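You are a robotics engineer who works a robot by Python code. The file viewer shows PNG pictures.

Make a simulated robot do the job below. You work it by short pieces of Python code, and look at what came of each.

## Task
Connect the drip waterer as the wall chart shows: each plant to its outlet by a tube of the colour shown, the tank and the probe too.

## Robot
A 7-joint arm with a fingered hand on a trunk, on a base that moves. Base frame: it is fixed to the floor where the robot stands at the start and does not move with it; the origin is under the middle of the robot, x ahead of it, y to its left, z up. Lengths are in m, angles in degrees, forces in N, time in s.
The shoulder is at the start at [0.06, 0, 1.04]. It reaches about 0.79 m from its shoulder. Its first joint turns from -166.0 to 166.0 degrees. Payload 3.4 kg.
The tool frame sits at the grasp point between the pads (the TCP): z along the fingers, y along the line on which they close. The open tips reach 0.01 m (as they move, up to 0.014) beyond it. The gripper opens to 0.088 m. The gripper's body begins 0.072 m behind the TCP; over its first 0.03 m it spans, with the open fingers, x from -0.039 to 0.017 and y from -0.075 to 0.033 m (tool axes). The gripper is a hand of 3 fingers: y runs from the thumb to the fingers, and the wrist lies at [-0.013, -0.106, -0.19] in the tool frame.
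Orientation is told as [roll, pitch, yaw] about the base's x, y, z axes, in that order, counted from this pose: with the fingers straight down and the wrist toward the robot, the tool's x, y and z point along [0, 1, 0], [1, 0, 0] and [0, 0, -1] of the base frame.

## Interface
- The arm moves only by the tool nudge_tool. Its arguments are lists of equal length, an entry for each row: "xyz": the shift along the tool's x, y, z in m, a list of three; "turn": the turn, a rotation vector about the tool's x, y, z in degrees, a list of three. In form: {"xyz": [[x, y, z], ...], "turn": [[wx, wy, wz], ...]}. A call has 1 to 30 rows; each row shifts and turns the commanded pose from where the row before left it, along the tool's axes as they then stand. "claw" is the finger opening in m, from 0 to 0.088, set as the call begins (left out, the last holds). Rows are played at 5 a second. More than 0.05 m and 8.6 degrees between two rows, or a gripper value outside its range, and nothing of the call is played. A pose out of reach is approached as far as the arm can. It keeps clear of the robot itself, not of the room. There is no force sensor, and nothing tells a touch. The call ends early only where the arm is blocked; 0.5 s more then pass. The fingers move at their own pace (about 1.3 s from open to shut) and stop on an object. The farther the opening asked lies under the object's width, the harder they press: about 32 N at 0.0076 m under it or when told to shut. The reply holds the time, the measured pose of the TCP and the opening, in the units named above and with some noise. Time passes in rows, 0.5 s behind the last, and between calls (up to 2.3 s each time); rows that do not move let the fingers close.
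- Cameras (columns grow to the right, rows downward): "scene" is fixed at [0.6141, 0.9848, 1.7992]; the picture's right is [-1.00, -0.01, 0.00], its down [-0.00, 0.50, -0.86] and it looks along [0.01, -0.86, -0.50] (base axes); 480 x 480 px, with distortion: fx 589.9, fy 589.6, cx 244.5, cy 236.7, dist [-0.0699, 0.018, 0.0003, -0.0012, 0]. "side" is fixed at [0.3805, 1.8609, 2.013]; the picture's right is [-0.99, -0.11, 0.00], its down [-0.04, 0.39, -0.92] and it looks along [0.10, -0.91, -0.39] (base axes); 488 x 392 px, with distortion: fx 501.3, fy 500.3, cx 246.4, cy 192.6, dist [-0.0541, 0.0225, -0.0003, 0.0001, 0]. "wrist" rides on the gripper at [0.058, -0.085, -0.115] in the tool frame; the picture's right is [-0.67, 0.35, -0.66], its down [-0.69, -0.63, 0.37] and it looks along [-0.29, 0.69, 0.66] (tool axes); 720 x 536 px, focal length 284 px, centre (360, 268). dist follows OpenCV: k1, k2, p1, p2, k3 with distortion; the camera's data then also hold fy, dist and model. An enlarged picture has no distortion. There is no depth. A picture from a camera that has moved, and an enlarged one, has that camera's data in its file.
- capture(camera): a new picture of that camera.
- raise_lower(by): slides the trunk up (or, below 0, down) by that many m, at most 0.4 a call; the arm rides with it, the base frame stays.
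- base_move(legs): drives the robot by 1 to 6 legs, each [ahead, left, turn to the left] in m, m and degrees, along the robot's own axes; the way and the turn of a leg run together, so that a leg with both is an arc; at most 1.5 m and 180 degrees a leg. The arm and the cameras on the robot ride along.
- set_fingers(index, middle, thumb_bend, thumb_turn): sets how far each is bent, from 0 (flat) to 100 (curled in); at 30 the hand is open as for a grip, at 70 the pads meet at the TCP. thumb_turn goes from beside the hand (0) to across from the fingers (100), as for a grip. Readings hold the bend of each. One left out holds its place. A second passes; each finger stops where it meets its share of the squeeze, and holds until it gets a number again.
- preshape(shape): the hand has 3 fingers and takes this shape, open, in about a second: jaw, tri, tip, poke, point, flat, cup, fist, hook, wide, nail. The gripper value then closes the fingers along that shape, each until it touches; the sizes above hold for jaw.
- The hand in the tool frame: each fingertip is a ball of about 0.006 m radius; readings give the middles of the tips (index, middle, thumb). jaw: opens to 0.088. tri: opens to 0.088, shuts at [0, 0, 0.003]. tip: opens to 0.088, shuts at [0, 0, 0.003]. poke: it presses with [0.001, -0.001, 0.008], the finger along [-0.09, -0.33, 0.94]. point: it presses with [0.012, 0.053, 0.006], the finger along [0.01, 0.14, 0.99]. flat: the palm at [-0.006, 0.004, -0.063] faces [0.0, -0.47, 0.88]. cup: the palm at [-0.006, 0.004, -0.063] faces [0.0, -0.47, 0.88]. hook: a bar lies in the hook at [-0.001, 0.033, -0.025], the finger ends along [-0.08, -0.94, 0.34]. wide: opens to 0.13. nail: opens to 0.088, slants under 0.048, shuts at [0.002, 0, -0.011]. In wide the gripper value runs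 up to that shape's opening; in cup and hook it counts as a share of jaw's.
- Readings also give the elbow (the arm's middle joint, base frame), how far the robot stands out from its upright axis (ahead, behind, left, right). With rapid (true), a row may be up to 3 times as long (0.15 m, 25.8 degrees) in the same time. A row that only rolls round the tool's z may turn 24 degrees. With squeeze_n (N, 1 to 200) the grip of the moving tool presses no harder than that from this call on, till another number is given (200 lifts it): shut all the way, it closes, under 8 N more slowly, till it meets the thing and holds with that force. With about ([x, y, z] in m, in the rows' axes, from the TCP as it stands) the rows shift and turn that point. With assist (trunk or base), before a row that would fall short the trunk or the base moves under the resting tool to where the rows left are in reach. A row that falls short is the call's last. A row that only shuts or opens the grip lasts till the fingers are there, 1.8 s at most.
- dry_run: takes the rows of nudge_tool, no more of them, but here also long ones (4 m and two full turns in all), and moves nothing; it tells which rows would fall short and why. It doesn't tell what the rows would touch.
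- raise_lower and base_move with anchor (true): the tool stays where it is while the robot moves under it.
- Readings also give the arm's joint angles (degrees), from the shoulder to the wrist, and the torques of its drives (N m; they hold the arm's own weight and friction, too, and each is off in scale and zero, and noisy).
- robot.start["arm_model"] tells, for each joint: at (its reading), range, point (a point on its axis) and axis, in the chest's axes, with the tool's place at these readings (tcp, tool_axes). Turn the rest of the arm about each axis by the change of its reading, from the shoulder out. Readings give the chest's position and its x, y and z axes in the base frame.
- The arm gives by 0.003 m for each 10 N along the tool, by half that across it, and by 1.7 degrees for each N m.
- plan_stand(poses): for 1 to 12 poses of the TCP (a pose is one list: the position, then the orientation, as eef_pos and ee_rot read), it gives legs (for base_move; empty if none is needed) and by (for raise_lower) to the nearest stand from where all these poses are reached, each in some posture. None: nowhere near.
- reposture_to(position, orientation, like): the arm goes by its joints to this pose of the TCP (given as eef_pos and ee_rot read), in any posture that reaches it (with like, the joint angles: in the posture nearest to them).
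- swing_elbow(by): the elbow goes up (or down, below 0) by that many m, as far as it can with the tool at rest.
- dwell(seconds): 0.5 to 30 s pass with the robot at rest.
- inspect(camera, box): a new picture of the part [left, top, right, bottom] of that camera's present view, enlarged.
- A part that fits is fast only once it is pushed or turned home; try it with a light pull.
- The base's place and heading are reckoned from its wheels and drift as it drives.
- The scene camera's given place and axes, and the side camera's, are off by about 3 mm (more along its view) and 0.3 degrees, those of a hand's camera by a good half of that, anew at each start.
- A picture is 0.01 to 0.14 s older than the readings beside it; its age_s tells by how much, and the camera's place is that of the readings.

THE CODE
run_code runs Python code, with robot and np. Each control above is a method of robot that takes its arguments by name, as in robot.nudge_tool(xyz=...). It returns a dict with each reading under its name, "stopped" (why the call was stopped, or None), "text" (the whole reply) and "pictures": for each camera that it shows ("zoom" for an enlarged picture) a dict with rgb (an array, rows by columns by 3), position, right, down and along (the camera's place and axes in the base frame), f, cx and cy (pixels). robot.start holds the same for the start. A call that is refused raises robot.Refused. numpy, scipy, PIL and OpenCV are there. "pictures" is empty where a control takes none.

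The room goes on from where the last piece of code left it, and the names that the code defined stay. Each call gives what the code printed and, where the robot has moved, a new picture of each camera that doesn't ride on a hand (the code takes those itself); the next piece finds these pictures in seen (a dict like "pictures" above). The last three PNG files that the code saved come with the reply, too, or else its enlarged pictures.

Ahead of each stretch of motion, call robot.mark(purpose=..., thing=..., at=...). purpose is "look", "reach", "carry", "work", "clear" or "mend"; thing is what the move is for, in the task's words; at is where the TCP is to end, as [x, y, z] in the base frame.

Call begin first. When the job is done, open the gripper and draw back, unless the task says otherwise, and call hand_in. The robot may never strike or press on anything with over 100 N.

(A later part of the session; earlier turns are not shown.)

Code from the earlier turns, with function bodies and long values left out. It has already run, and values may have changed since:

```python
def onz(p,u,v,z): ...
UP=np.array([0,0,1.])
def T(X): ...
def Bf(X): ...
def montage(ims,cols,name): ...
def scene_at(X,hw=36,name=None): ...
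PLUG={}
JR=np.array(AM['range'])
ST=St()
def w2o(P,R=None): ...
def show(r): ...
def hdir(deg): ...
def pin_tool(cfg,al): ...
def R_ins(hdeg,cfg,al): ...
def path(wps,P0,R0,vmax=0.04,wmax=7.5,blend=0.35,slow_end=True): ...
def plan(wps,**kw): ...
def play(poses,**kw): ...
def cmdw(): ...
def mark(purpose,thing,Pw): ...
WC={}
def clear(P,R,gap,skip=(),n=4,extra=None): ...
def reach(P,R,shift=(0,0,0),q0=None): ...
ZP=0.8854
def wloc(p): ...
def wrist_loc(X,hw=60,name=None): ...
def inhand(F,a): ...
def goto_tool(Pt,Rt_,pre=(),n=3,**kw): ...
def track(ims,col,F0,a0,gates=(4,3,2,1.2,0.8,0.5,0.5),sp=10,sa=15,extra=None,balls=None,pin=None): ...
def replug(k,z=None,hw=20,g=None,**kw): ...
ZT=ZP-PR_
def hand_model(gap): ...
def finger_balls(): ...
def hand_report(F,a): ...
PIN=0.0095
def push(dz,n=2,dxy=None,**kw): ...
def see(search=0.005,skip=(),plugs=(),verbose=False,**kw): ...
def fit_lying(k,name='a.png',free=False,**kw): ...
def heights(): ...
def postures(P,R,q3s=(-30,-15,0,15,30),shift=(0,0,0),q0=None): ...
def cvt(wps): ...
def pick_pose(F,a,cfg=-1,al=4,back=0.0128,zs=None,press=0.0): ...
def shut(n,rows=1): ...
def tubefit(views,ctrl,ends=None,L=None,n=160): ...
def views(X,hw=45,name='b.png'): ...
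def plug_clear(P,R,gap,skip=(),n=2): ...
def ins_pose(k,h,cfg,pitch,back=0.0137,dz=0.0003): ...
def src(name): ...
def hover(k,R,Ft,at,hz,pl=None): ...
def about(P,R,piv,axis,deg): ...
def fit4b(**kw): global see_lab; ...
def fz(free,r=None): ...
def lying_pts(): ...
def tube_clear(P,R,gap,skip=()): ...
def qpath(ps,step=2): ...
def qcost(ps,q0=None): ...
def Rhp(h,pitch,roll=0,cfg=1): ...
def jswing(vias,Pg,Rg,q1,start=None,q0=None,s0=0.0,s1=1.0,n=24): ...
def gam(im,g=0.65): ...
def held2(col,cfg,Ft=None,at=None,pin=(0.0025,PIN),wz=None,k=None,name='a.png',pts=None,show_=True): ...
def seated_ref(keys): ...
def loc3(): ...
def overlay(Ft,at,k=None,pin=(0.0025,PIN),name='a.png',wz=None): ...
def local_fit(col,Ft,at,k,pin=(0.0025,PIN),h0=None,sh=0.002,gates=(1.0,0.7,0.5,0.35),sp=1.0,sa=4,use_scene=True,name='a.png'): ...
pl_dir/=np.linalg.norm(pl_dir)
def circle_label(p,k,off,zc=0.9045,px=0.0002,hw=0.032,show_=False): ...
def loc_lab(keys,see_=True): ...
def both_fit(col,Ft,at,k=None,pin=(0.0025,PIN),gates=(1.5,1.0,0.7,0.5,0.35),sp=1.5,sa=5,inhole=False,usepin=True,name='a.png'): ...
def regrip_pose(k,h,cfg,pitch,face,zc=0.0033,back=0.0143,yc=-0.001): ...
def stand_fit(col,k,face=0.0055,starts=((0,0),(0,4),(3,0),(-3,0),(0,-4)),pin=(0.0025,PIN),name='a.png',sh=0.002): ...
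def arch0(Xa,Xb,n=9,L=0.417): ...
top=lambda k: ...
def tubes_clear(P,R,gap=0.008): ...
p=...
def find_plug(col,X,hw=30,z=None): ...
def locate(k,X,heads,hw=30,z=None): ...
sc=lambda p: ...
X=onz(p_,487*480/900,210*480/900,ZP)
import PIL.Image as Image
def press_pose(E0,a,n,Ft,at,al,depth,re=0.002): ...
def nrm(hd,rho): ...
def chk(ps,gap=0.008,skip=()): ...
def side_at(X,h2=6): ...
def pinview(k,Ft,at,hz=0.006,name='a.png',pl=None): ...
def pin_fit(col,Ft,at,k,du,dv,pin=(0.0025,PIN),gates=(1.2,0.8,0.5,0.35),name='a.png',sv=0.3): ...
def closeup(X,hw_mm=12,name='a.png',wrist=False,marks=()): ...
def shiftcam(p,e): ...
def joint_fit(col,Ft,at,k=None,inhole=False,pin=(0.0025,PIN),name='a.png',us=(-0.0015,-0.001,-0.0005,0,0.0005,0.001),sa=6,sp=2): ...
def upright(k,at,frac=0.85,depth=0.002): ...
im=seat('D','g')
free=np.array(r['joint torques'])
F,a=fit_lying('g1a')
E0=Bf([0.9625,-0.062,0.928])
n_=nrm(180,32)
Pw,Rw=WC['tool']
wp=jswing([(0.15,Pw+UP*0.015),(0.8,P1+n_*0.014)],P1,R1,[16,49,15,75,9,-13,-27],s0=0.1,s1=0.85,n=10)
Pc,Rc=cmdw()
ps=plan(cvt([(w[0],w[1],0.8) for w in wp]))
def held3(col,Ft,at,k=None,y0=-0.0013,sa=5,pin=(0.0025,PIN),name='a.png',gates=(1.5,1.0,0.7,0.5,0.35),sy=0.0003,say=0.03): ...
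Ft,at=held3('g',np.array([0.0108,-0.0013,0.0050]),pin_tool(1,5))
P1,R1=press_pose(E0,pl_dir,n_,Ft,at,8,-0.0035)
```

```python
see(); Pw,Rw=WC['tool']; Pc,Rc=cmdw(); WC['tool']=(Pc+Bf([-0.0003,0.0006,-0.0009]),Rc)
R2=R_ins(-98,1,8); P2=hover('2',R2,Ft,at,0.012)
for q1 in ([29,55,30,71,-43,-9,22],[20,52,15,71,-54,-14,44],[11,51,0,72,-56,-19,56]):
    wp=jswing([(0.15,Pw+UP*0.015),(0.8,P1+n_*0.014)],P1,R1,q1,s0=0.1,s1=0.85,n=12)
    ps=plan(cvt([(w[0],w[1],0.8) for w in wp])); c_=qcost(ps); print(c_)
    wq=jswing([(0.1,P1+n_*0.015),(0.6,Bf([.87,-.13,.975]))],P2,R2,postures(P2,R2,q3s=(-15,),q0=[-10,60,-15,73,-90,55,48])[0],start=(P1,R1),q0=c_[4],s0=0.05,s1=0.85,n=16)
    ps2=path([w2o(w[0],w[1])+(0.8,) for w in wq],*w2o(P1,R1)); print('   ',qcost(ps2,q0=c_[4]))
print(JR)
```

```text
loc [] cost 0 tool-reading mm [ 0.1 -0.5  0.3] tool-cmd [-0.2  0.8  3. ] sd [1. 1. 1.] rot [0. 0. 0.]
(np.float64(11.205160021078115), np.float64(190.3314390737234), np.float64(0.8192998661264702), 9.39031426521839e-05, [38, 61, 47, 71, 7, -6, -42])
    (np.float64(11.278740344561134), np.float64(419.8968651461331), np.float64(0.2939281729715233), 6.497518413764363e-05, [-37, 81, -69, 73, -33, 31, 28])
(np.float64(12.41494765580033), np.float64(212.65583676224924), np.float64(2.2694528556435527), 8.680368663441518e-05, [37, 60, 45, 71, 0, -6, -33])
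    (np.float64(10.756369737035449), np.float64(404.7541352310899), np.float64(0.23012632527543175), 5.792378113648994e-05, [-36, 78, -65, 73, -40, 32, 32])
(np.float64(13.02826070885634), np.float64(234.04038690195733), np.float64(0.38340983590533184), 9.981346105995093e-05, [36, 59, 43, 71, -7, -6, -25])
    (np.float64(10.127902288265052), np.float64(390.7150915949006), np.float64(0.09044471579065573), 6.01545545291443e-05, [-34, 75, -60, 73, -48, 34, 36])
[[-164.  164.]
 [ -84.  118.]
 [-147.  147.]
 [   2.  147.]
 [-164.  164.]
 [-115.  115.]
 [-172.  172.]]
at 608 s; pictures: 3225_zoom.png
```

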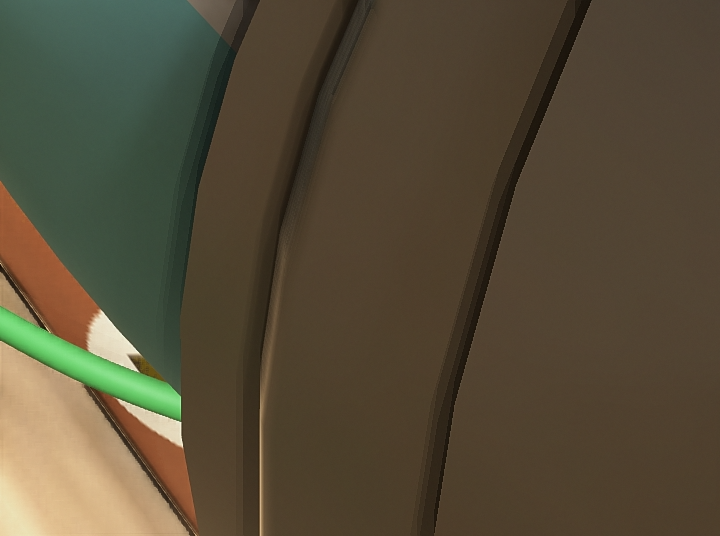

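```python
Pc,Rc=cmdw(); WC['tool']=(Pc+Bf([-0.0003,0.0006,-0.0009]),Rc)
wp=jswing([(0.15,Pw+UP*0.015),(0.8,P1+n_*0.014)],P1,R1,[11,51,0,72,-56,-19,56],s0=0.1,s1=0.85,n=12)
mark('carry','green tube plug for outlet 2: seat it deeper in the fingers at the ledge edge',P1)
r=play(plan(cvt([(w[0],w[1],0.8) for w in wp]))); free=np.array(r['joint torques'])
loc_lab('BC'); Ft,at=held3('g',Ft,at)
def edge_state(E0,n_,Ft,at):
    Pw,Rw=WC['tool']; M=Pw+Rw@(Ft-0.012*at); a=Rw@at; s=np.cross(n_,a); s*=np.sign(s[2]); g=(M-E0)@n_*1000-8.5; print('gap to edge',round(g,1),'sideways',round((M-E0)@s*1000,1),'plug slope to edge',round(np.degrees(a@n_),1),clear(Pw,Rw,0.008,n=3)); return g,(M-E0)@s,s
edge_state(E0,n_,Ft,at); views(E0,60)
```

```text
t 611.3 stopped None TCP(dtz) [ 0.9554 -0.061   0.9442] off cmd mm [0.2 0.6 0.7] deg [ 0.  -0.  -0.3] gap 0.0
  q [35.8, 58.5, 42.2, 71.8, -7.7, -6.2, -22.6] tq [-0.05, -10.78, 3.22, -5.3, -0.03, -0.49, 0.07] elbow [ 0.4727 -0.1199  1.1588] tips [[0.0044, -0.0027, 0.0025], [-0.0094, 0.0012, 0.0034], [-0.002, 0.0021, 0.0013]] [72.0, 71.0, 70.0, 100.0]
loc [] cost 0 tool-reading mm [-0.9 -1.1 -1. ] tool-cmd [-0.7 -0.5 -0.3] sd [1. 1. 1.] rot [0. 0. 0.]
 label B [ -0.88 904.45  20.36  82.  ]
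 label C [ -0.58 904.39  20.34  84.  ]
 shift [-0.5   1.09  0.37] tool-cmd [-1.2  0.6  0. ] [('ttip-ledge', 7.6), ('mtip-ledge', 8.8)]
in hand F [ 0.0104 -0.0013  0.0048] a [ 0.996  -0.0044  0.0887] alpha 5.1 behind [ 6.1 19.8 12.6] outward [ 1.7 -0.4  2.4] give [-10.3 -10.   -9.2] sd [0.81 1.92 0.61 3.57 3.52] [7]
  cost 1.1 Mt [-1.6 -1.3  3.7] z at thumb 3.77
gap to edge 5.3 sideways -0.3 plug slope to edge 2.7 [('ttip-ledge', 7.6), ('mtip-ledge', 8.8), ('itip-ledge', 11.1)]
at 617 s; pictures: scene, side, a.png, b.png
```

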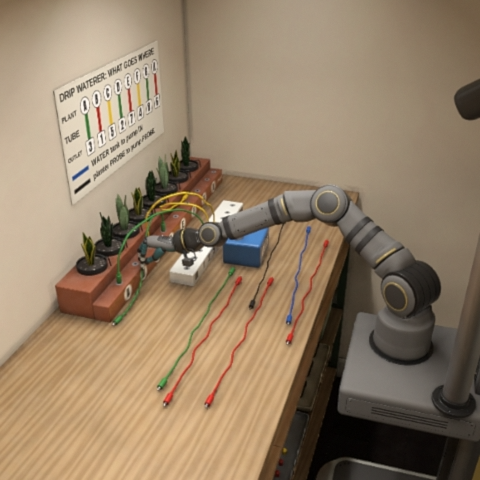

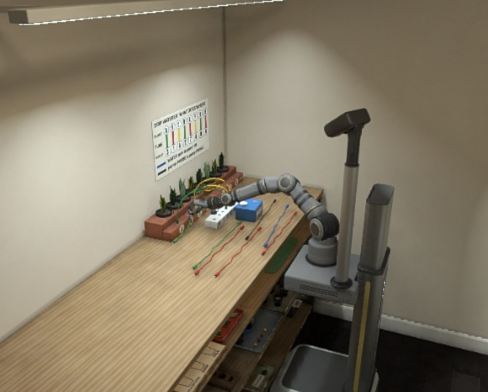

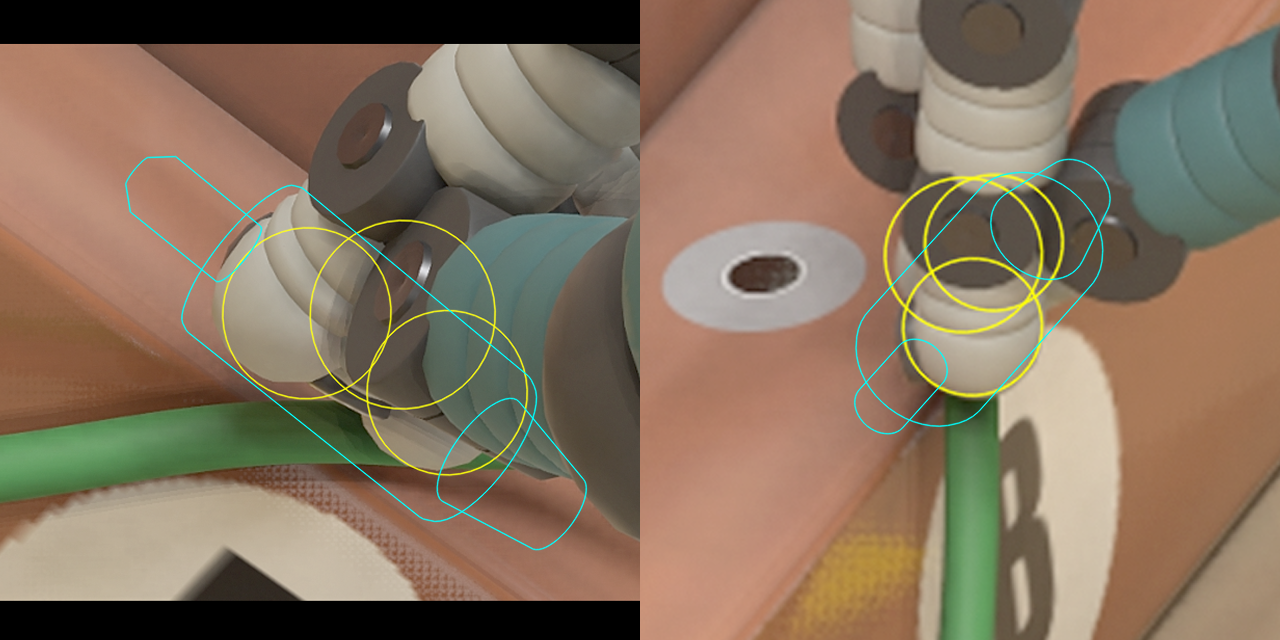

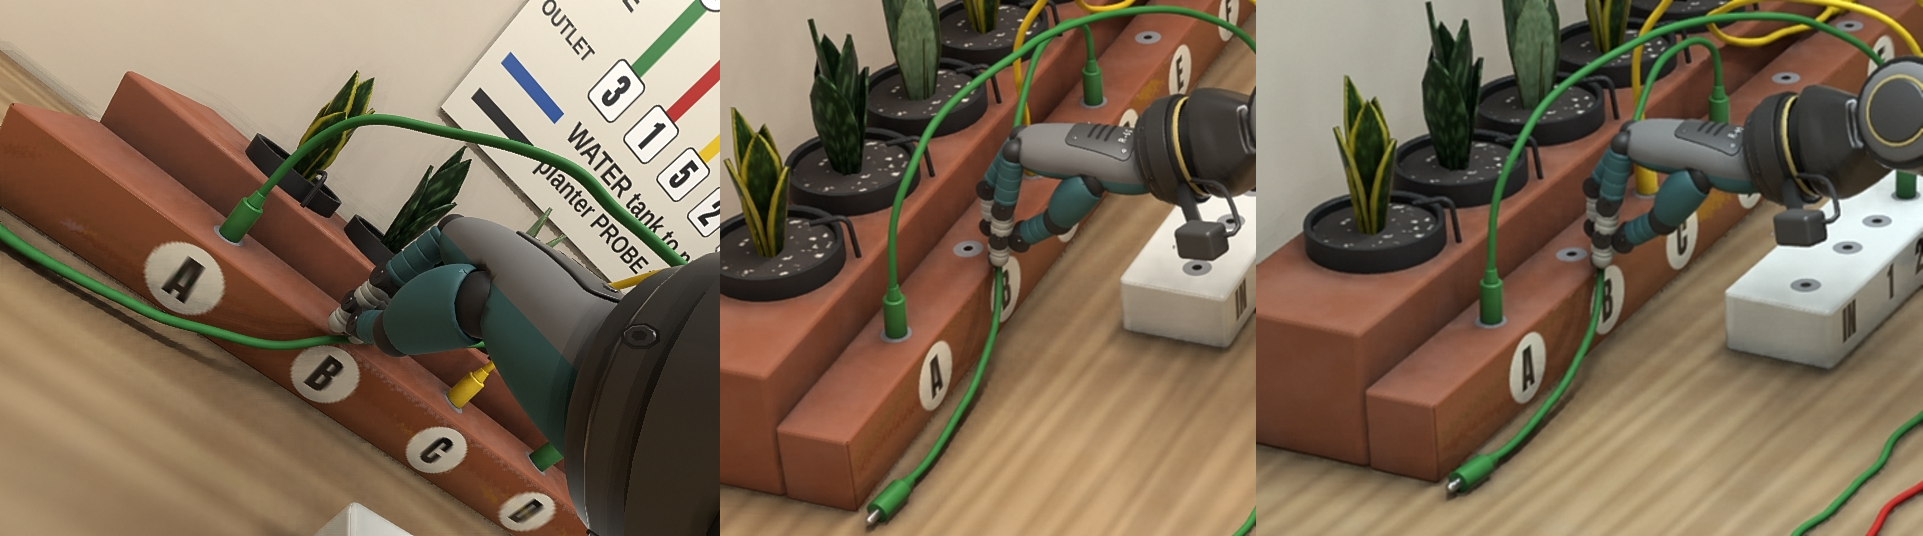

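```python
X=onz(sc(robot.capture(camera='scene')['pictures']['scene']),(118,319),ZP); print(T(X))
im=locate('g1a',X,[40,55,70,85],hw=14); 
p=scene_at(X,26); montage([im,np.asarray(p['rgb'])],2,'a.png')
F,a=PLUG['g1a']
for al in(4,):
    Pk,Rk=pick_pose(F,a,cfg=1,al=al,back=0.0130); print(T(Pk),clear(Pk,Rk,0.022,n=6),tubes_clear(Pk,Rk,0.022),reach(Pk,Rk),[np.round(q) for q in postures(Pk,Rk)[:5]])
```

```text
Traceback (most recent call last):
  File "code436", line 1, in <module>
    X=onz(sc(robot.capture(camera='scene')['pictures']['scene']),(118,319),ZP); print(T(X))
TypeError: onz() missing 1 required positional argument: 'z'
at 619 s; pictures: none, as the robot has not moved
```

```python
X=onz(sc(robot.capture(camera='scene')['pictures']['scene']),118,319,ZP); print(T(X))
im=locate('g1a',X,[40,55,70,85],hw=14); 
p=scene_at(X,26); Image.fromarray(np.hstack([np.asarray(Image.fromarray(np.asarray(im)).resize((480,480))),np.asarray(p['rgb'])])).save('a.png')
F,a=PLUG['g1a']
for al in(4,):
    Pk,Rk=pick_pose(F,a,cfg=1,al=al,back=0.0130); print(T(Pk),clear(Pk,Rk,0.022,n=6),tubes_clear(Pk,Rk,0.022),reach(Pk,Rk),[np.round(q) for q in postures(Pk,Rk)[:5]])
```

```text
[0.9466 0.1054 0.8854]
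g1a [0.9468 0.124  0.8854] yaw 82.8 pitch 0.0 [137] 7.4
[0.9454 0.1129 0.8903] [('mid-ledge', -26.7), ('index-ledge', -16.3), ('itip-ledge', -8.8), ('mtip-ledge', -7.0), ('mtip-table', 1.3), ('mid-table', 6.7)] [('g3', 'palm', np.float64(57.7)), ('y2', 'flange', np.float64(311.9)), ('y1', 'flange', np.float64(221.3)), ('g1', 'thumb', np.float64(41.3))] (np.float64(0.575), [-14, 79, -26, 15, 18, 51, 19], 0.0001) [array([-11.,  78.,   0.,  15., -10.,  50.,  23.]), array([ -9.,  78.,  15.,  15., -26.,  51.,  25.]), array([-13.,  79., -15.,  15.,   6.,  50.,  21.]), array([ -7.,  79.,  30.,  15., -42.,  52.,  27.]), array([-15.,  79., -30.,  15.,  22.,  51.,  19.])]
at 624 s; pictures: a.png
```

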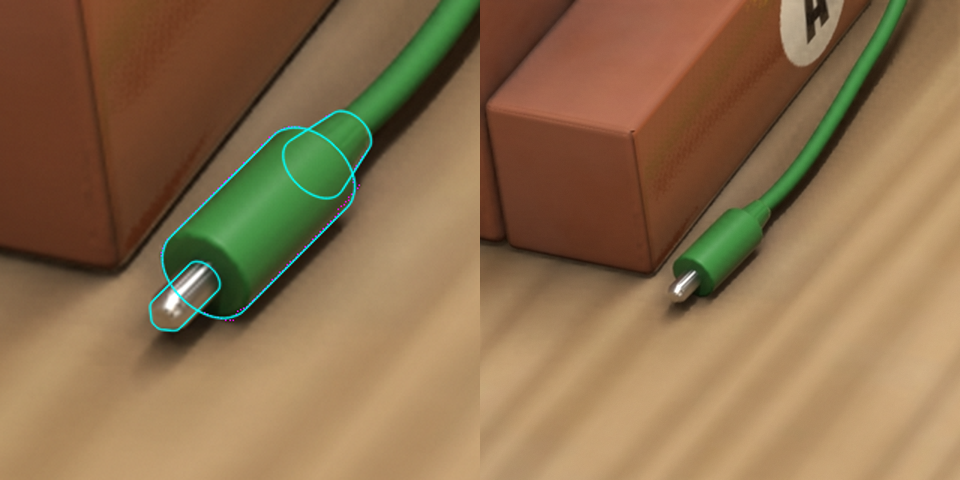

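```python
ps_,pd_=views(E0,60); wv=wloc(WC['w'])
a0=np.array([(2,232),(50,265),(110,298),(170,322),(240,343),(300,343),(335,338)],float)
a1=(np.array([(912,479),(940,450),(965,405),(985,355),(997,310),(1000,270)],float)-[720,0])*480/536
F,a=PLUG['g1a']
ctrl=[F-0.032*a]+[Bf(x) for x in[(.94,.06,.888),(.94,.03,.895),(.943,0,.905),(.95,-.03,.92),(.955,-.06,.932),(.96,-.09,.945)]]
Y=tubefit([(ps_,a1),(wv,a0)],ctrl,ends={0:ctrl[0]}); print(np.round(T(Y[::12]),4).tolist())
```

```text
cost 0.8 L 0.171
[[0.9425, 0.0923, 0.8853], [0.936, 0.0821, 0.8918], [0.933, 0.0707, 0.8941], [0.9328, 0.0585, 0.8937], [0.9347, 0.0459, 0.8922], [0.9381, 0.0335, 0.8911], [0.9417, 0.0212, 0.8911], [0.9444, 0.0087, 0.8921], [0.9456, -0.004, 0.8945], [0.9464, -0.0162, 0.8987], [0.9472, -0.0277, 0.9048], [0.9486, -0.0383, 0.9123], [0.9508, -0.0484, 0.9204], [0.954, -0.058, 0.9286]]
at 627 s; pictures: b.png
```

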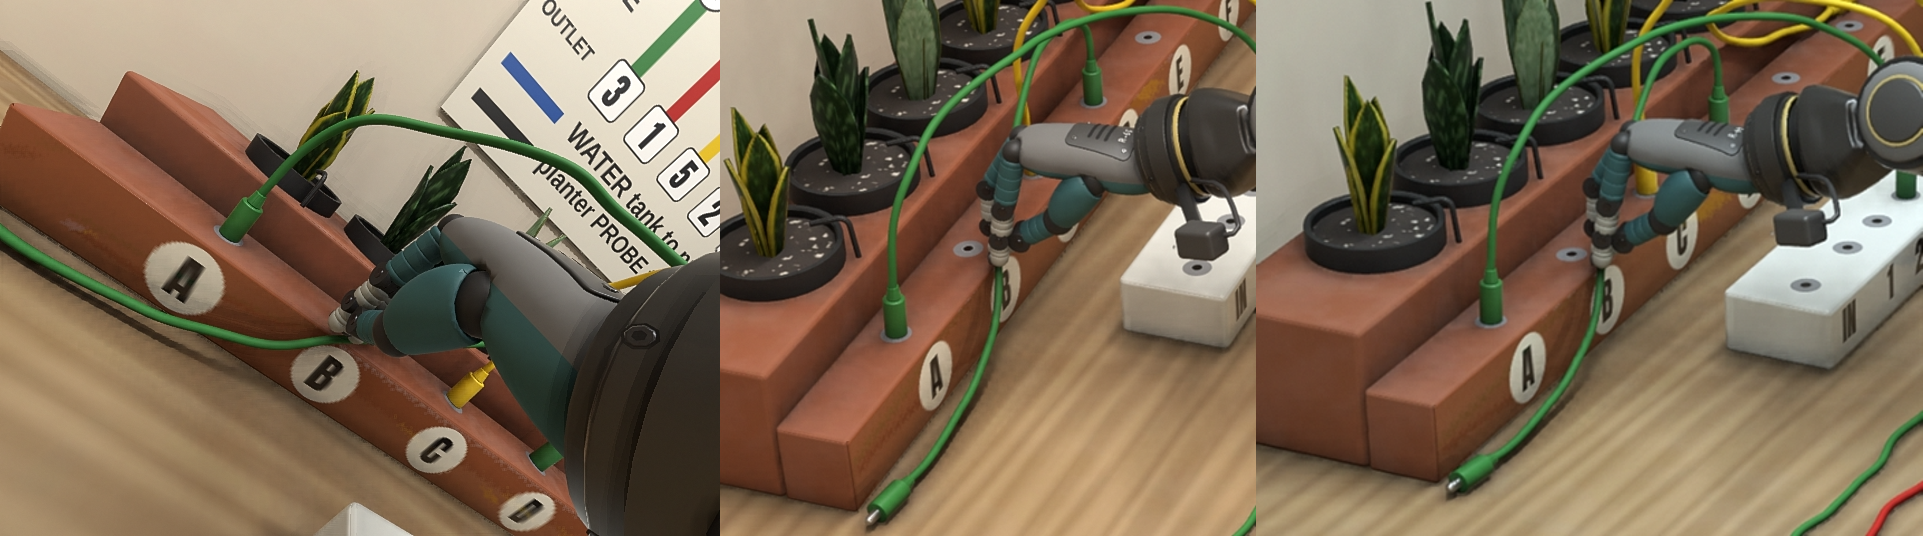

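```python
print(src('hand_model'))
print([np.round(T(onz(ps_,u,v,0.8825)),4) for u,v in a1[:4]])
for gap in(0.056,0.07,0.088):
    C,Rr,N=hand_model(gap); it=C[N.index('itip')]; mt=C[N.index('mtip')]; tt=C[N.index('ttip')]
    for rho in(0,4,8):
        y=hdir(0)*np.cos(np.radians(rho))+UP*np.sin(np.radians(rho)); x=hdir(90); R=np.c_[x,y,np.cross(x,y)]
        P=Bf([0.9515,0.112,ZT+0.017])-R@((it+mt)/2); print(gap,rho,np.round(it,4),clear(P,R,gap,n=3),round(T(P+R@tt)[2]-ZT,4),reach(P,R)[0])
```

```text
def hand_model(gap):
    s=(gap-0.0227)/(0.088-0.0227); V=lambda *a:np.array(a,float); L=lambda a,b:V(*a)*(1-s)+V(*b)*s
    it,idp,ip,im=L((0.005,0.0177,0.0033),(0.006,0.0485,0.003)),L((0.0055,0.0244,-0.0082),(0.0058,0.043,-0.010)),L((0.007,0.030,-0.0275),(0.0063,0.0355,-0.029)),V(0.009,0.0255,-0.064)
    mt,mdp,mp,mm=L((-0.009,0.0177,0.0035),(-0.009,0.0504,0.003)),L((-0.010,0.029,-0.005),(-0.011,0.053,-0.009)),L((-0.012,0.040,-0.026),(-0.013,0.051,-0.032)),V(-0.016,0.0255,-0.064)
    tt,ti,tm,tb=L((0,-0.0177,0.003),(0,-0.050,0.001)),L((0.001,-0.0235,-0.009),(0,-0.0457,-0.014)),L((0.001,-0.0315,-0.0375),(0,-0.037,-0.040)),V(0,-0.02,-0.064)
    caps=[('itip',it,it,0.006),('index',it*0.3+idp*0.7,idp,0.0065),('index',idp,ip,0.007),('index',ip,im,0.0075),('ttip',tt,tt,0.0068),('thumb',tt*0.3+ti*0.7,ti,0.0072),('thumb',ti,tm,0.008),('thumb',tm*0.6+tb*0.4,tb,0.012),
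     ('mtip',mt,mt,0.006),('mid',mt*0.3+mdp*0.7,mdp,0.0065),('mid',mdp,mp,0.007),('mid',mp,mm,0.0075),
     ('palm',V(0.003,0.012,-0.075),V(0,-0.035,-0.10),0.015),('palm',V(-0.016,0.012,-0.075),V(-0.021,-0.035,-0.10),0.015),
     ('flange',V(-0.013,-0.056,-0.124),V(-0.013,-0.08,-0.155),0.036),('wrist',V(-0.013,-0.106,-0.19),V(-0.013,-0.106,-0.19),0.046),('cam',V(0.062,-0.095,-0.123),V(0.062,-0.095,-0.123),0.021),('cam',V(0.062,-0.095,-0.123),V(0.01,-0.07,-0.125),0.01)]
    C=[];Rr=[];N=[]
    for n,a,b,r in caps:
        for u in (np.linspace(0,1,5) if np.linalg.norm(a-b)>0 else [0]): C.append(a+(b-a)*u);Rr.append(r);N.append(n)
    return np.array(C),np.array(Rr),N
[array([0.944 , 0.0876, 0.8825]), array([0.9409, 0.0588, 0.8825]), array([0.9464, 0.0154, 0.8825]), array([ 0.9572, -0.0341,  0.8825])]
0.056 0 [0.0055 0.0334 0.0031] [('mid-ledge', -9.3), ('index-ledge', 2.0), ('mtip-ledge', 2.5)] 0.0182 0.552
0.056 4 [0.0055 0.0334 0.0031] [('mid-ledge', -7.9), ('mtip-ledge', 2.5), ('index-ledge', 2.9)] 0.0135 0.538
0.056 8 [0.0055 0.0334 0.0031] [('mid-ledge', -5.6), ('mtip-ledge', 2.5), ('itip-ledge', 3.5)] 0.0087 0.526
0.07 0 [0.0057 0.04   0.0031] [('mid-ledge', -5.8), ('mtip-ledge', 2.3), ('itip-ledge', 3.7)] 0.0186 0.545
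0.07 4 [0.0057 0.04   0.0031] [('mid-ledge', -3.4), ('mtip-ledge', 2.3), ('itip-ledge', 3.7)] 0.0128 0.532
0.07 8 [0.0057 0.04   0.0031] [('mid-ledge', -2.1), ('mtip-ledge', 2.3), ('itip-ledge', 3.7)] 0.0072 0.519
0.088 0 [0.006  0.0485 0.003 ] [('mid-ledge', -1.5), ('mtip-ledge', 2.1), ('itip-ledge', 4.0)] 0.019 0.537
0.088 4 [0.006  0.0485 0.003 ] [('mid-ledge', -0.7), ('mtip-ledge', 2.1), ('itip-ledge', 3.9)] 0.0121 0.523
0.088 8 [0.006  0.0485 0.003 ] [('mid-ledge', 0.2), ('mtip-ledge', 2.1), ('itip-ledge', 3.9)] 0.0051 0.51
at 627 s; pictures: none, as the robot has not moved
```

```python
rho=6; y=hdir(0)*np.cos(np.radians(rho))+UP*np.sin(np.radians(rho)); x=hdir(90); Rp=np.c_[x,y,np.cross(x,y)]
tipP=np.array([0.012,0.052,0.0])
Pp=Bf([0.945,0.105,0.925])-Rp@tipP
Pc,Rc=cmdw(); WC['tool']=(Pc+Bf([-0.0003,0.0006,-0.0009]),Rc); Pw,Rw=WC['tool']
q1=postures(Pp,Rp,q3s=(15,),q0=[0,55,15,55,-10,30,0])[0]; print(np.round(q1))
wp=jswing([(0.15,Pw+n_*0.02),(0.6,Bf([.895,.02,.95]))],Pp,Rp,q1,s0=0.1,s1=0.9,n=10)
ps=plan(cvt([(w[0],w[1],0.8) for w in wp])); chk(ps[1:],0.03)
mark('mend','green tube plug: rake it away from the ledge',Pp)
r=play(ps,claw=0.03,squeeze_n=7)
r=robot.preshape(shape='point'); ST.last=r; show(r); free=np.array(r['joint torques'])
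see(); loc_lab('AB',see_=False); im=replug('g1a'); print(heights()); Pw,Rw=WC['tool']; print(T(Pw+np.array(ST.last['fingertips'])@Rw.T))
views(PLUG['g1a'][0]+UP*0.02,30)
```

```text
[ -1.  46.  15.  71. -38.  25.  36.]
qcost (np.float64(10.593281701550799), np.float64(224.6480685105526), np.float64(1.8362829333841448), 6.634955418107464e-05, [-16, 46, -9, 70, -3, 22, 14])
sim (9, [('mid-ledge', 26.9), ('mtip-ledge', 28.2), ('mid-pots', 28.9), ('ttip-ledge', 29.2), ('itip-ledge', 30.1)], [-16, 46, -9, 70, -3, 22, 14], 0.0001)
tubes {'g3': ('palm', 26.3), 'y2': ('flange', 139.5), 'y1': ('palm', 61.5), 'g1': ('ttip', 4.2)}
t 629.4 stopped None TCP(dtz) [0.8939 0.0922 0.9207] off cmd mm [ 0.4 -0.2  0.2] deg [ 0.2 -0.3 -0.2] gap 0.0302
  q [-14.4, 45.6, -7.8, 70.1, -4.9, 22.1, 15.2] tq [-0.1, -11.27, -0.32, -6.79, -0.07, -0.65, 0.11] elbow [0.4729 0.0441 1.2001] tips [[0.005, 0.021, 0.0036], [-0.0091, 0.0213, 0.0026], [-0.0006, -0.0224, 0.002]] [56.0, 57.0, 56.0, 100.0]
t 631.0 stopped None TCP(dtz) [0.894  0.0922 0.9204] off cmd mm [ 0.5 -0.2 -0.1] deg [ 0.3 -0.2 -0.1] gap 0.0
  q [-14.4, 45.6, -7.7, 70.2, -4.9, 22.0, 15.1] tq [0.33, -11.28, -0.02, -7.13, -0.05, -0.5, 0.03] elbow [0.4729 0.0441 1.2001] tips [[0.0118, 0.0563, -0.001], [-0.0084, -0.0073, -0.0438], [0.0162, 0.0284, -0.023]] [26.0, 96.0, 100.0, 60.0]
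loc [] cost 0 tool-reading mm [-1.  -0.2 -0.5] tool-cmd [-0.6 -0.4 -0.6] sd [1. 1. 1.] rot [0. 0. 0.]
 label A [  1.64 904.41  24.82  16.  ]
 label B [ -3.49 904.16  20.45  57.  ]
 shift [ 7.31 -6.82 -5.05] tool-cmd [ 6.7 -7.2 -5.6] [('mid-ledge', 21.3), ('mtip-table', 27.4)]
g1a [0.9458 0.125  0.8855] yaw 89.9 pitch 0.3 [130] 5.4
[43.  78.7 62. ]
[[0.9563 0.0966 0.9219]
 [0.8884 0.0766 0.9576]
 [0.9262 0.1011 0.9409]]
at 631 s; pictures: scene, side, b.png
```

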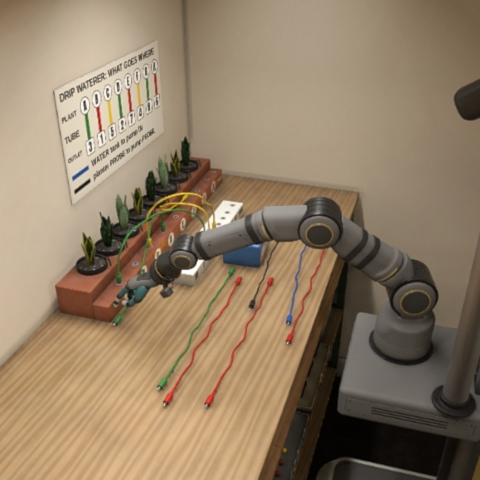

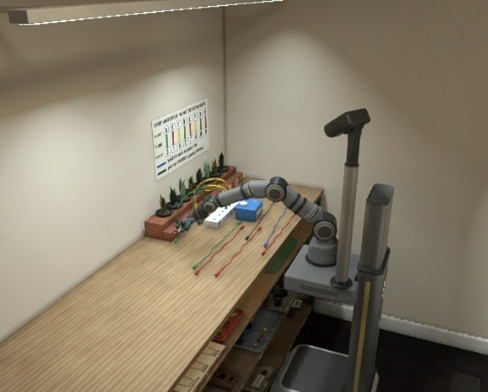

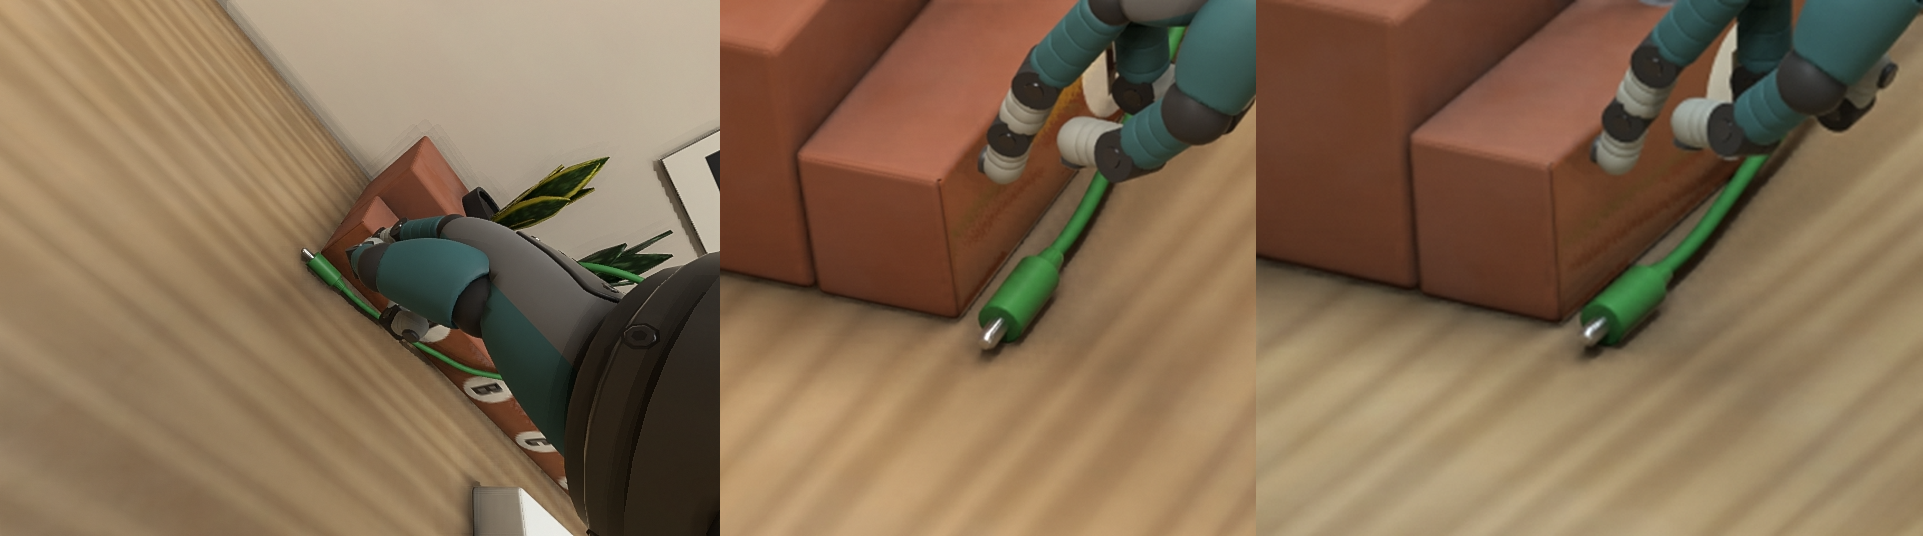

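```python
see(); loc_lab('BC',see_=False); tipP=np.array(ST.last['fingertips'][0]); Pw,Rw=WC['tool']; print(T(Pw+Rw@tipP))
if np.linalg.norm(Pw-cmdw()[0])<0.003:
    f=lambda d,t,h:Bf([d,t,ZT+h])-Rp@tipP
    mark('mend','green tube plug: rake it away from the ledge',f(.893,.083,.0075))
    r=goto_tool(f(.893,.083,.0075),Rp,pre=[(f(.9505,.080,.025),Rp,2),(f(.9505,.080,.0075),Rp,2),(f(.9505,.080,.0075),Rp,0.6)],n=5); print(fz(free))
    X=Bf([.90,.11,ZP]); im=locate('g1a',X,[40,55,70,85,100],hw=18); views(X,30)
```

```text
loc [] cost 0 tool-reading mm [-1.  -0.2 -0.5] tool-cmd [-0.6 -0.4 -0.6] sd [1. 1. 1.] rot [0. 0. 0.]
 label B [ -3.47 904.18  20.47  56.  ]
 label C [ -3.9  904.32  20.58  58.  ]
 shift [ 1.09  1.83 -0.58] tool-cmd [ 0.5  1.4 -1.1] [('mid-ledge', 28.9), ('mtip-table', 31.9)]
[0.95   0.1053 0.9264]
t 633.8 stopped None TCP(dtz) [0.838  0.0698 0.8835] off cmd mm [1.4 0.  2.8] deg [ 0.  -0.4 -0. ] gap 0.0
  q [-15.6, 37.1, -9.9, 92.7, -5.2, 7.7, 14.5] tq [0.52, -8.28, 0.32, -2.87, -0.1, 0.8, -0.12] elbow [0.4523 0.0388 1.2292] tips [[0.0113, 0.0526, -0.0001], [-0.0076, -0.0063, -0.0479], [0.0154, 0.0261, -0.023]] [29.0, 100.0, 99.0, 87.0]
[4.4 0.8 4.4]
g1a [0.8836 0.1189 0.8854] yaw 92.5 pitch 0.1 [91] 7.6
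at 634 s; pictures: scene, side, b.png
```

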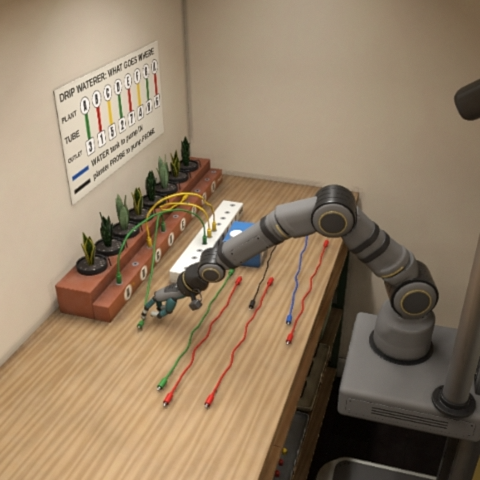

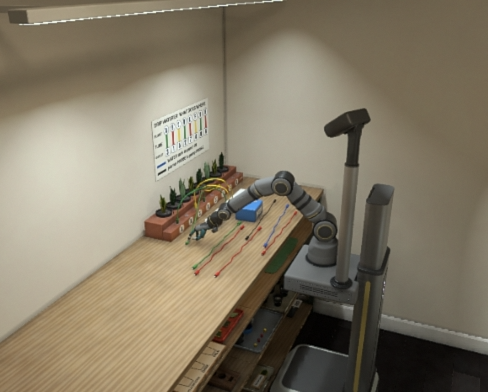

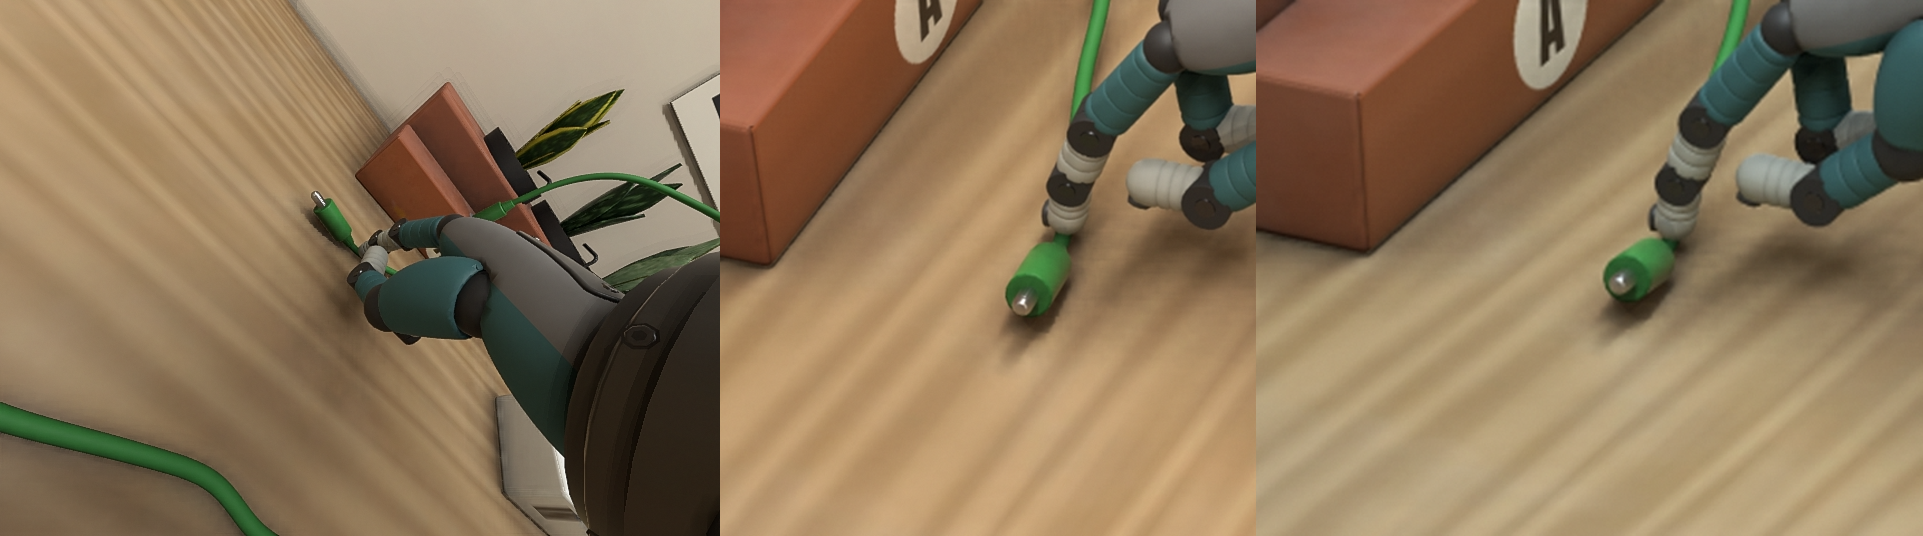

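```python
Pc,Rc=cmdw()
r=play(plan([(Pc+Bf([0.002,0.003,0.012]),Rc,1.5),(Pc+Bf([0.02,0.02,0.038]),Rc,1.5)]))
r=robot.preshape(shape='jaw'); ST.last=r; show(r)
X=Bf([.89,.108,ZP]); im=locate('g1a',X,[55,70,85,100],hw=18); views(X,30)
F,a=PLUG['g1a']; Pk,Rk=pick_pose(F,a,cfg=1,al=4,back=0.0130); print(T(Pk),clear(Pk,Rk,0.024,n=6),reach(Pk,Rk))
```

```text
t 635.5 stopped None TCP(dtz) [0.8574 0.0906 0.919 ] off cmd mm [0.8 0.9 0.3] deg [ 0.1  0.2 -0. ] gap 0.0807
  q [-17.5, 37.7, -10.4, 83.9, -5.0, 16.8, 15.4] tq [0.1, -10.5, -0.27, -7.26, -0.02, -0.53, 0.07] elbow [0.451  0.045  1.2273] tips [[0.0119, 0.0522, -0.0001], [-0.0076, -0.0063, -0.0479], [0.0154, 0.0261, -0.023]] [30.0, 100.0, 99.0, 87.0]
t 636.4 stopped None TCP(dtz) [0.8577 0.0907 0.9192] off cmd mm [1.1 0.9 0.5] deg [ 0.1  0.1 -0. ] gap 0.0799
  q [-17.5, 37.7, -10.4, 83.9, -5.0, 16.7, 15.5] tq [0.23, -10.84, -0.25, -6.73, -0.03, -0.56, 0.07] elbow [0.451  0.045  1.2273] tips [[0.0064, 0.0481, 0.0018], [-0.0081, 0.0455, 0.0042], [0.001, -0.0461, 0.0032]] [31.0, 33.0, 34.0, 96.0]
g1a [0.8828 0.1256 0.8854] yaw 106.5 pitch 0.3 [118] 9.0
[0.886  0.1148 0.8903] [('mtip-table', 1.4), ('mid-table', 6.8), ('mid-ledge', 24.6), ('index-ledge', 40.0), ('mtip-ledge', 48.4), ('palm-ledge', 51.6)] (np.float64(0.524), [1, 53, 14, 63, -1, 29, -10], 0.0)
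at 640 s; pictures: scene, side, b.png
```

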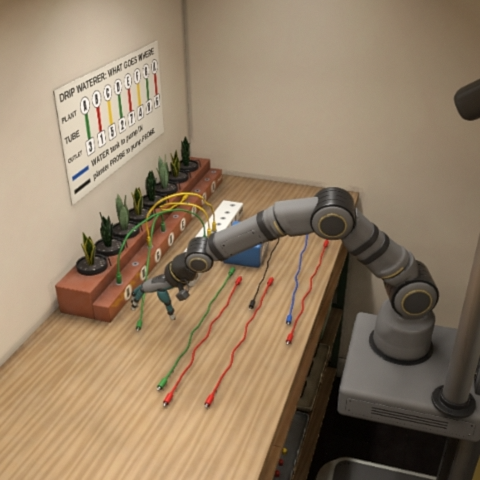

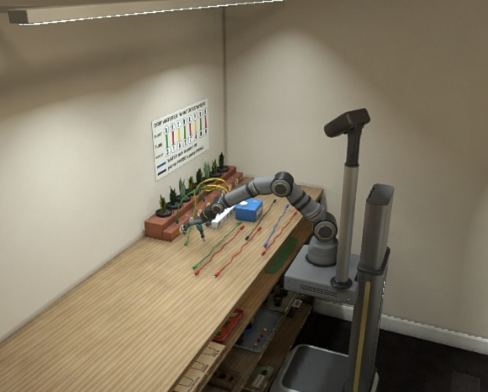

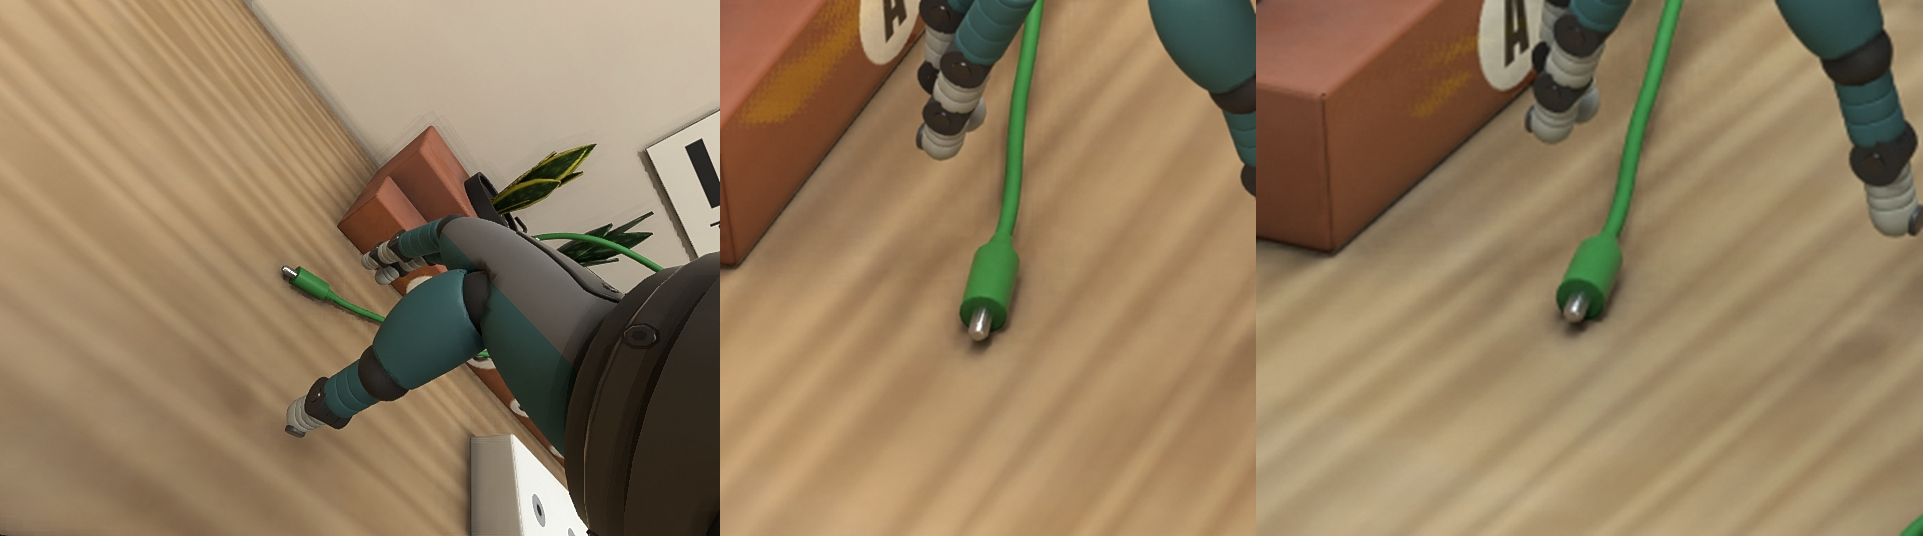

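```python
free=np.array(ST.last['joint torques'])
Pk,Rk=pick_pose(F,a,cfg=1,al=4,back=0.0134)
mark('reach','green tube, other plug (for outlet 2)',Pk)
Pcmd=Pk+Bf([0,-0.001,-0.002])
r=play(plan([(Pcmd+UP*0.02,Rk,5),(Pcmd,Rk,3)]),claw=0.024,squeeze_n=6); print(fz(free))
Pc,Rc=cmdw(); see(); e=Pk+Bf([0,0,-0.0003])-WC['tool'][0]; e=UP*e[2]; WC['tool']=(WC['tool'][0]+e,WC['tool'][1]); WC['pose']=(WC['pose'][0]+e,WC['pose'][1]); print(heights())
F,a=fit_lying('g1a'); print(np.round(inhand(F,a)[0]*1000,1),np.round(inhand(F,a)[1],3))
```

```text
t 643.0 stopped None TCP(dtz) [0.8883 0.1156 0.89  ] off cmd mm [2.2 2.2 1.7] deg [-0.  -0.1 -0.2] gap 0.025
  q [0.3, 53.1, 13.0, 61.8, 0.5, 29.6, -11.4] tq [1.02, -10.11, 1.08, -5.26, -0.05, 0.02, 0.0] elbow [0.5005 0.004  1.1733] tips [[0.005, 0.0185, 0.0026], [-0.0088, 0.0182, 0.0036], [-0.0001, -0.018, 0.0016]] [59.0, 60.0, 59.0, 100.0]
[3.  0.4 0.1]
loc [] cost 0 tool-reading mm [-1.1 -0.7 -0.4] tool-cmd [1.1 1.5 1.3] sd [1. 1. 1.] rot [0. 0. 0.]
[8.9 6.9 9.4]
g1a moved mm [ 1.8 -1.1 -0. ] deg 0.4 [99] 3.1
[9.5 0.2 5.2] [0.998 0.004 0.069]
at 643 s; pictures: scene, side, a.png
```

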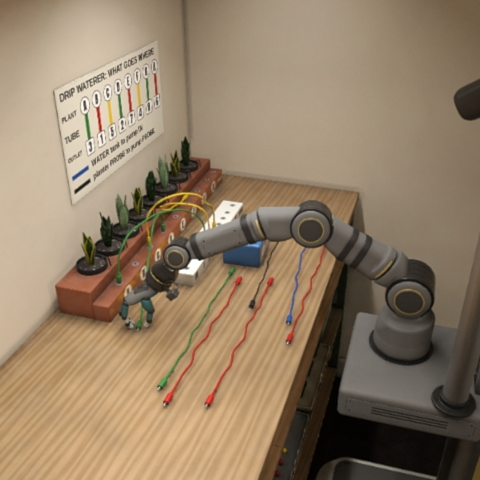

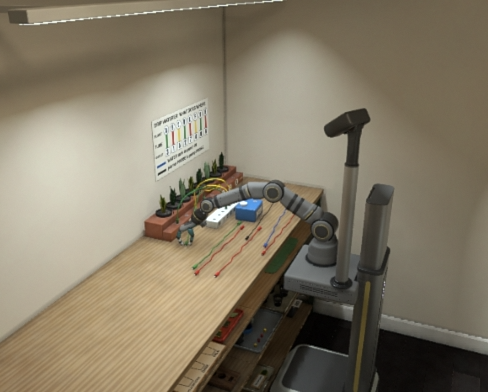

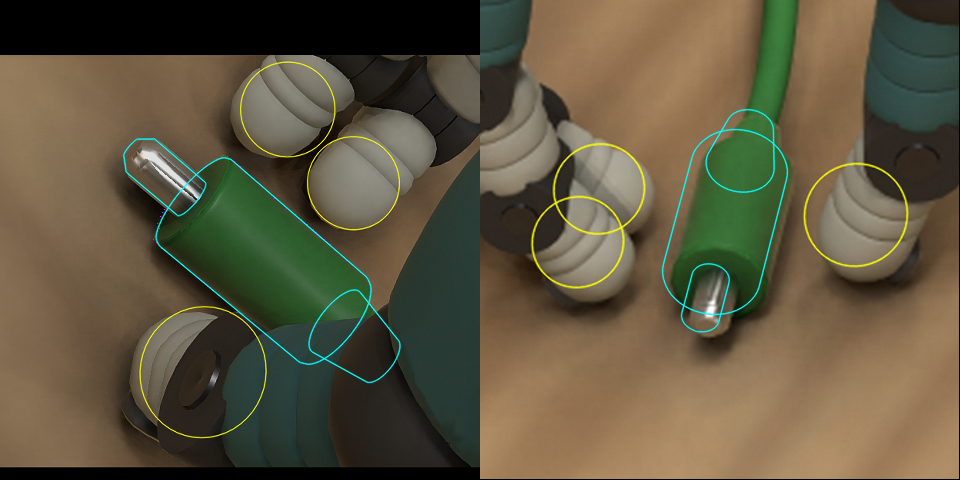

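```python
r=push(0.0005,n=1,dxy=-a*0.0018)
r=shut(6); r=shut(12)
see(); Ft,at=held3('g',np.array([0.0112,-0.0013,0.0050]),pin_tool(1,4))
```

```text
t 643.9 stopped None TCP(dtz) [0.8889 0.1146 0.8895] off cmd mm [2.4 2.9 1.7] deg [-0.  -0.1 -0.1] gap 0.025
  q [0.5, 53.1, 13.1, 61.9, 0.6, 29.4, -11.6] tq [1.15, -10.07, 0.37, -3.99, -0.19, 0.2, -0.07] elbow [0.4989 0.0044 1.1725] tips [[0.005, 0.0185, 0.0026], [-0.0088, 0.0182, 0.0036], [-0.0001, -0.018, 0.0016]] [59.0, 60.0, 59.0, 100.0]
t 644.8 stopped None TCP(dtz) [0.8883 0.1129 0.8901] off cmd mm [1.7 1.2 2.3] deg [-0.2 -0.4 -0.1] gap 0.0102
  q [0.5, 53.1, 13.1, 61.9, 0.5, 29.4, -11.6] tq [0.28, -9.01, 0.89, -3.73, -0.07, 0.88, 0.07] elbow [ 0.4985 -0.0014  1.1715] tips [[0.0046, 0.011, 0.0041], [-0.0086, 0.0098, 0.003], [-0.0003, -0.0125, 0.0033]] [65.0, 66.0, 65.0, 100.0]
t 645.4 stopped None TCP(dtz) [0.8877 0.1132 0.89  ] off cmd mm [1.1 1.5 2.2] deg [-0.1 -0.  -0.1] gap 0.0112
  q [0.5, 53.1, 13.1, 61.9, 0.5, 29.6, -11.6] tq [0.36, -9.8, 0.86, -5.21, -0.03, 0.01, 0.03] elbow [ 0.4985 -0.0014  1.1715] tips [[0.0049, 0.0088, 0.0031], [-0.0103, 0.0094, 0.0016], [0.0008, -0.0108, 0.002]] [67.0, 67.0, 65.0, 100.0]
loc [] cost 0 tool-reading mm [-0.7 -1.  -0.2] tool-cmd [0.3 0.5 2. ] sd [1. 1. 1.] rot [0. 0. 0.]
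in hand F [ 0.0116 -0.0013  0.0034] a [0.9989 0.0013 0.046 ] alpha 2.6 behind [ 6.7 21.9 10.9] outward [0.  0.8 0.9] give [-2.4 -1.8 -3.7] sd [0.27 0.14 0.37 0.96 1.49] [95]
  cost 9.3 Mt [-0.4 -1.3  2.9] z at thumb 2.84
at 645 s; pictures: scene, side, a.png
```

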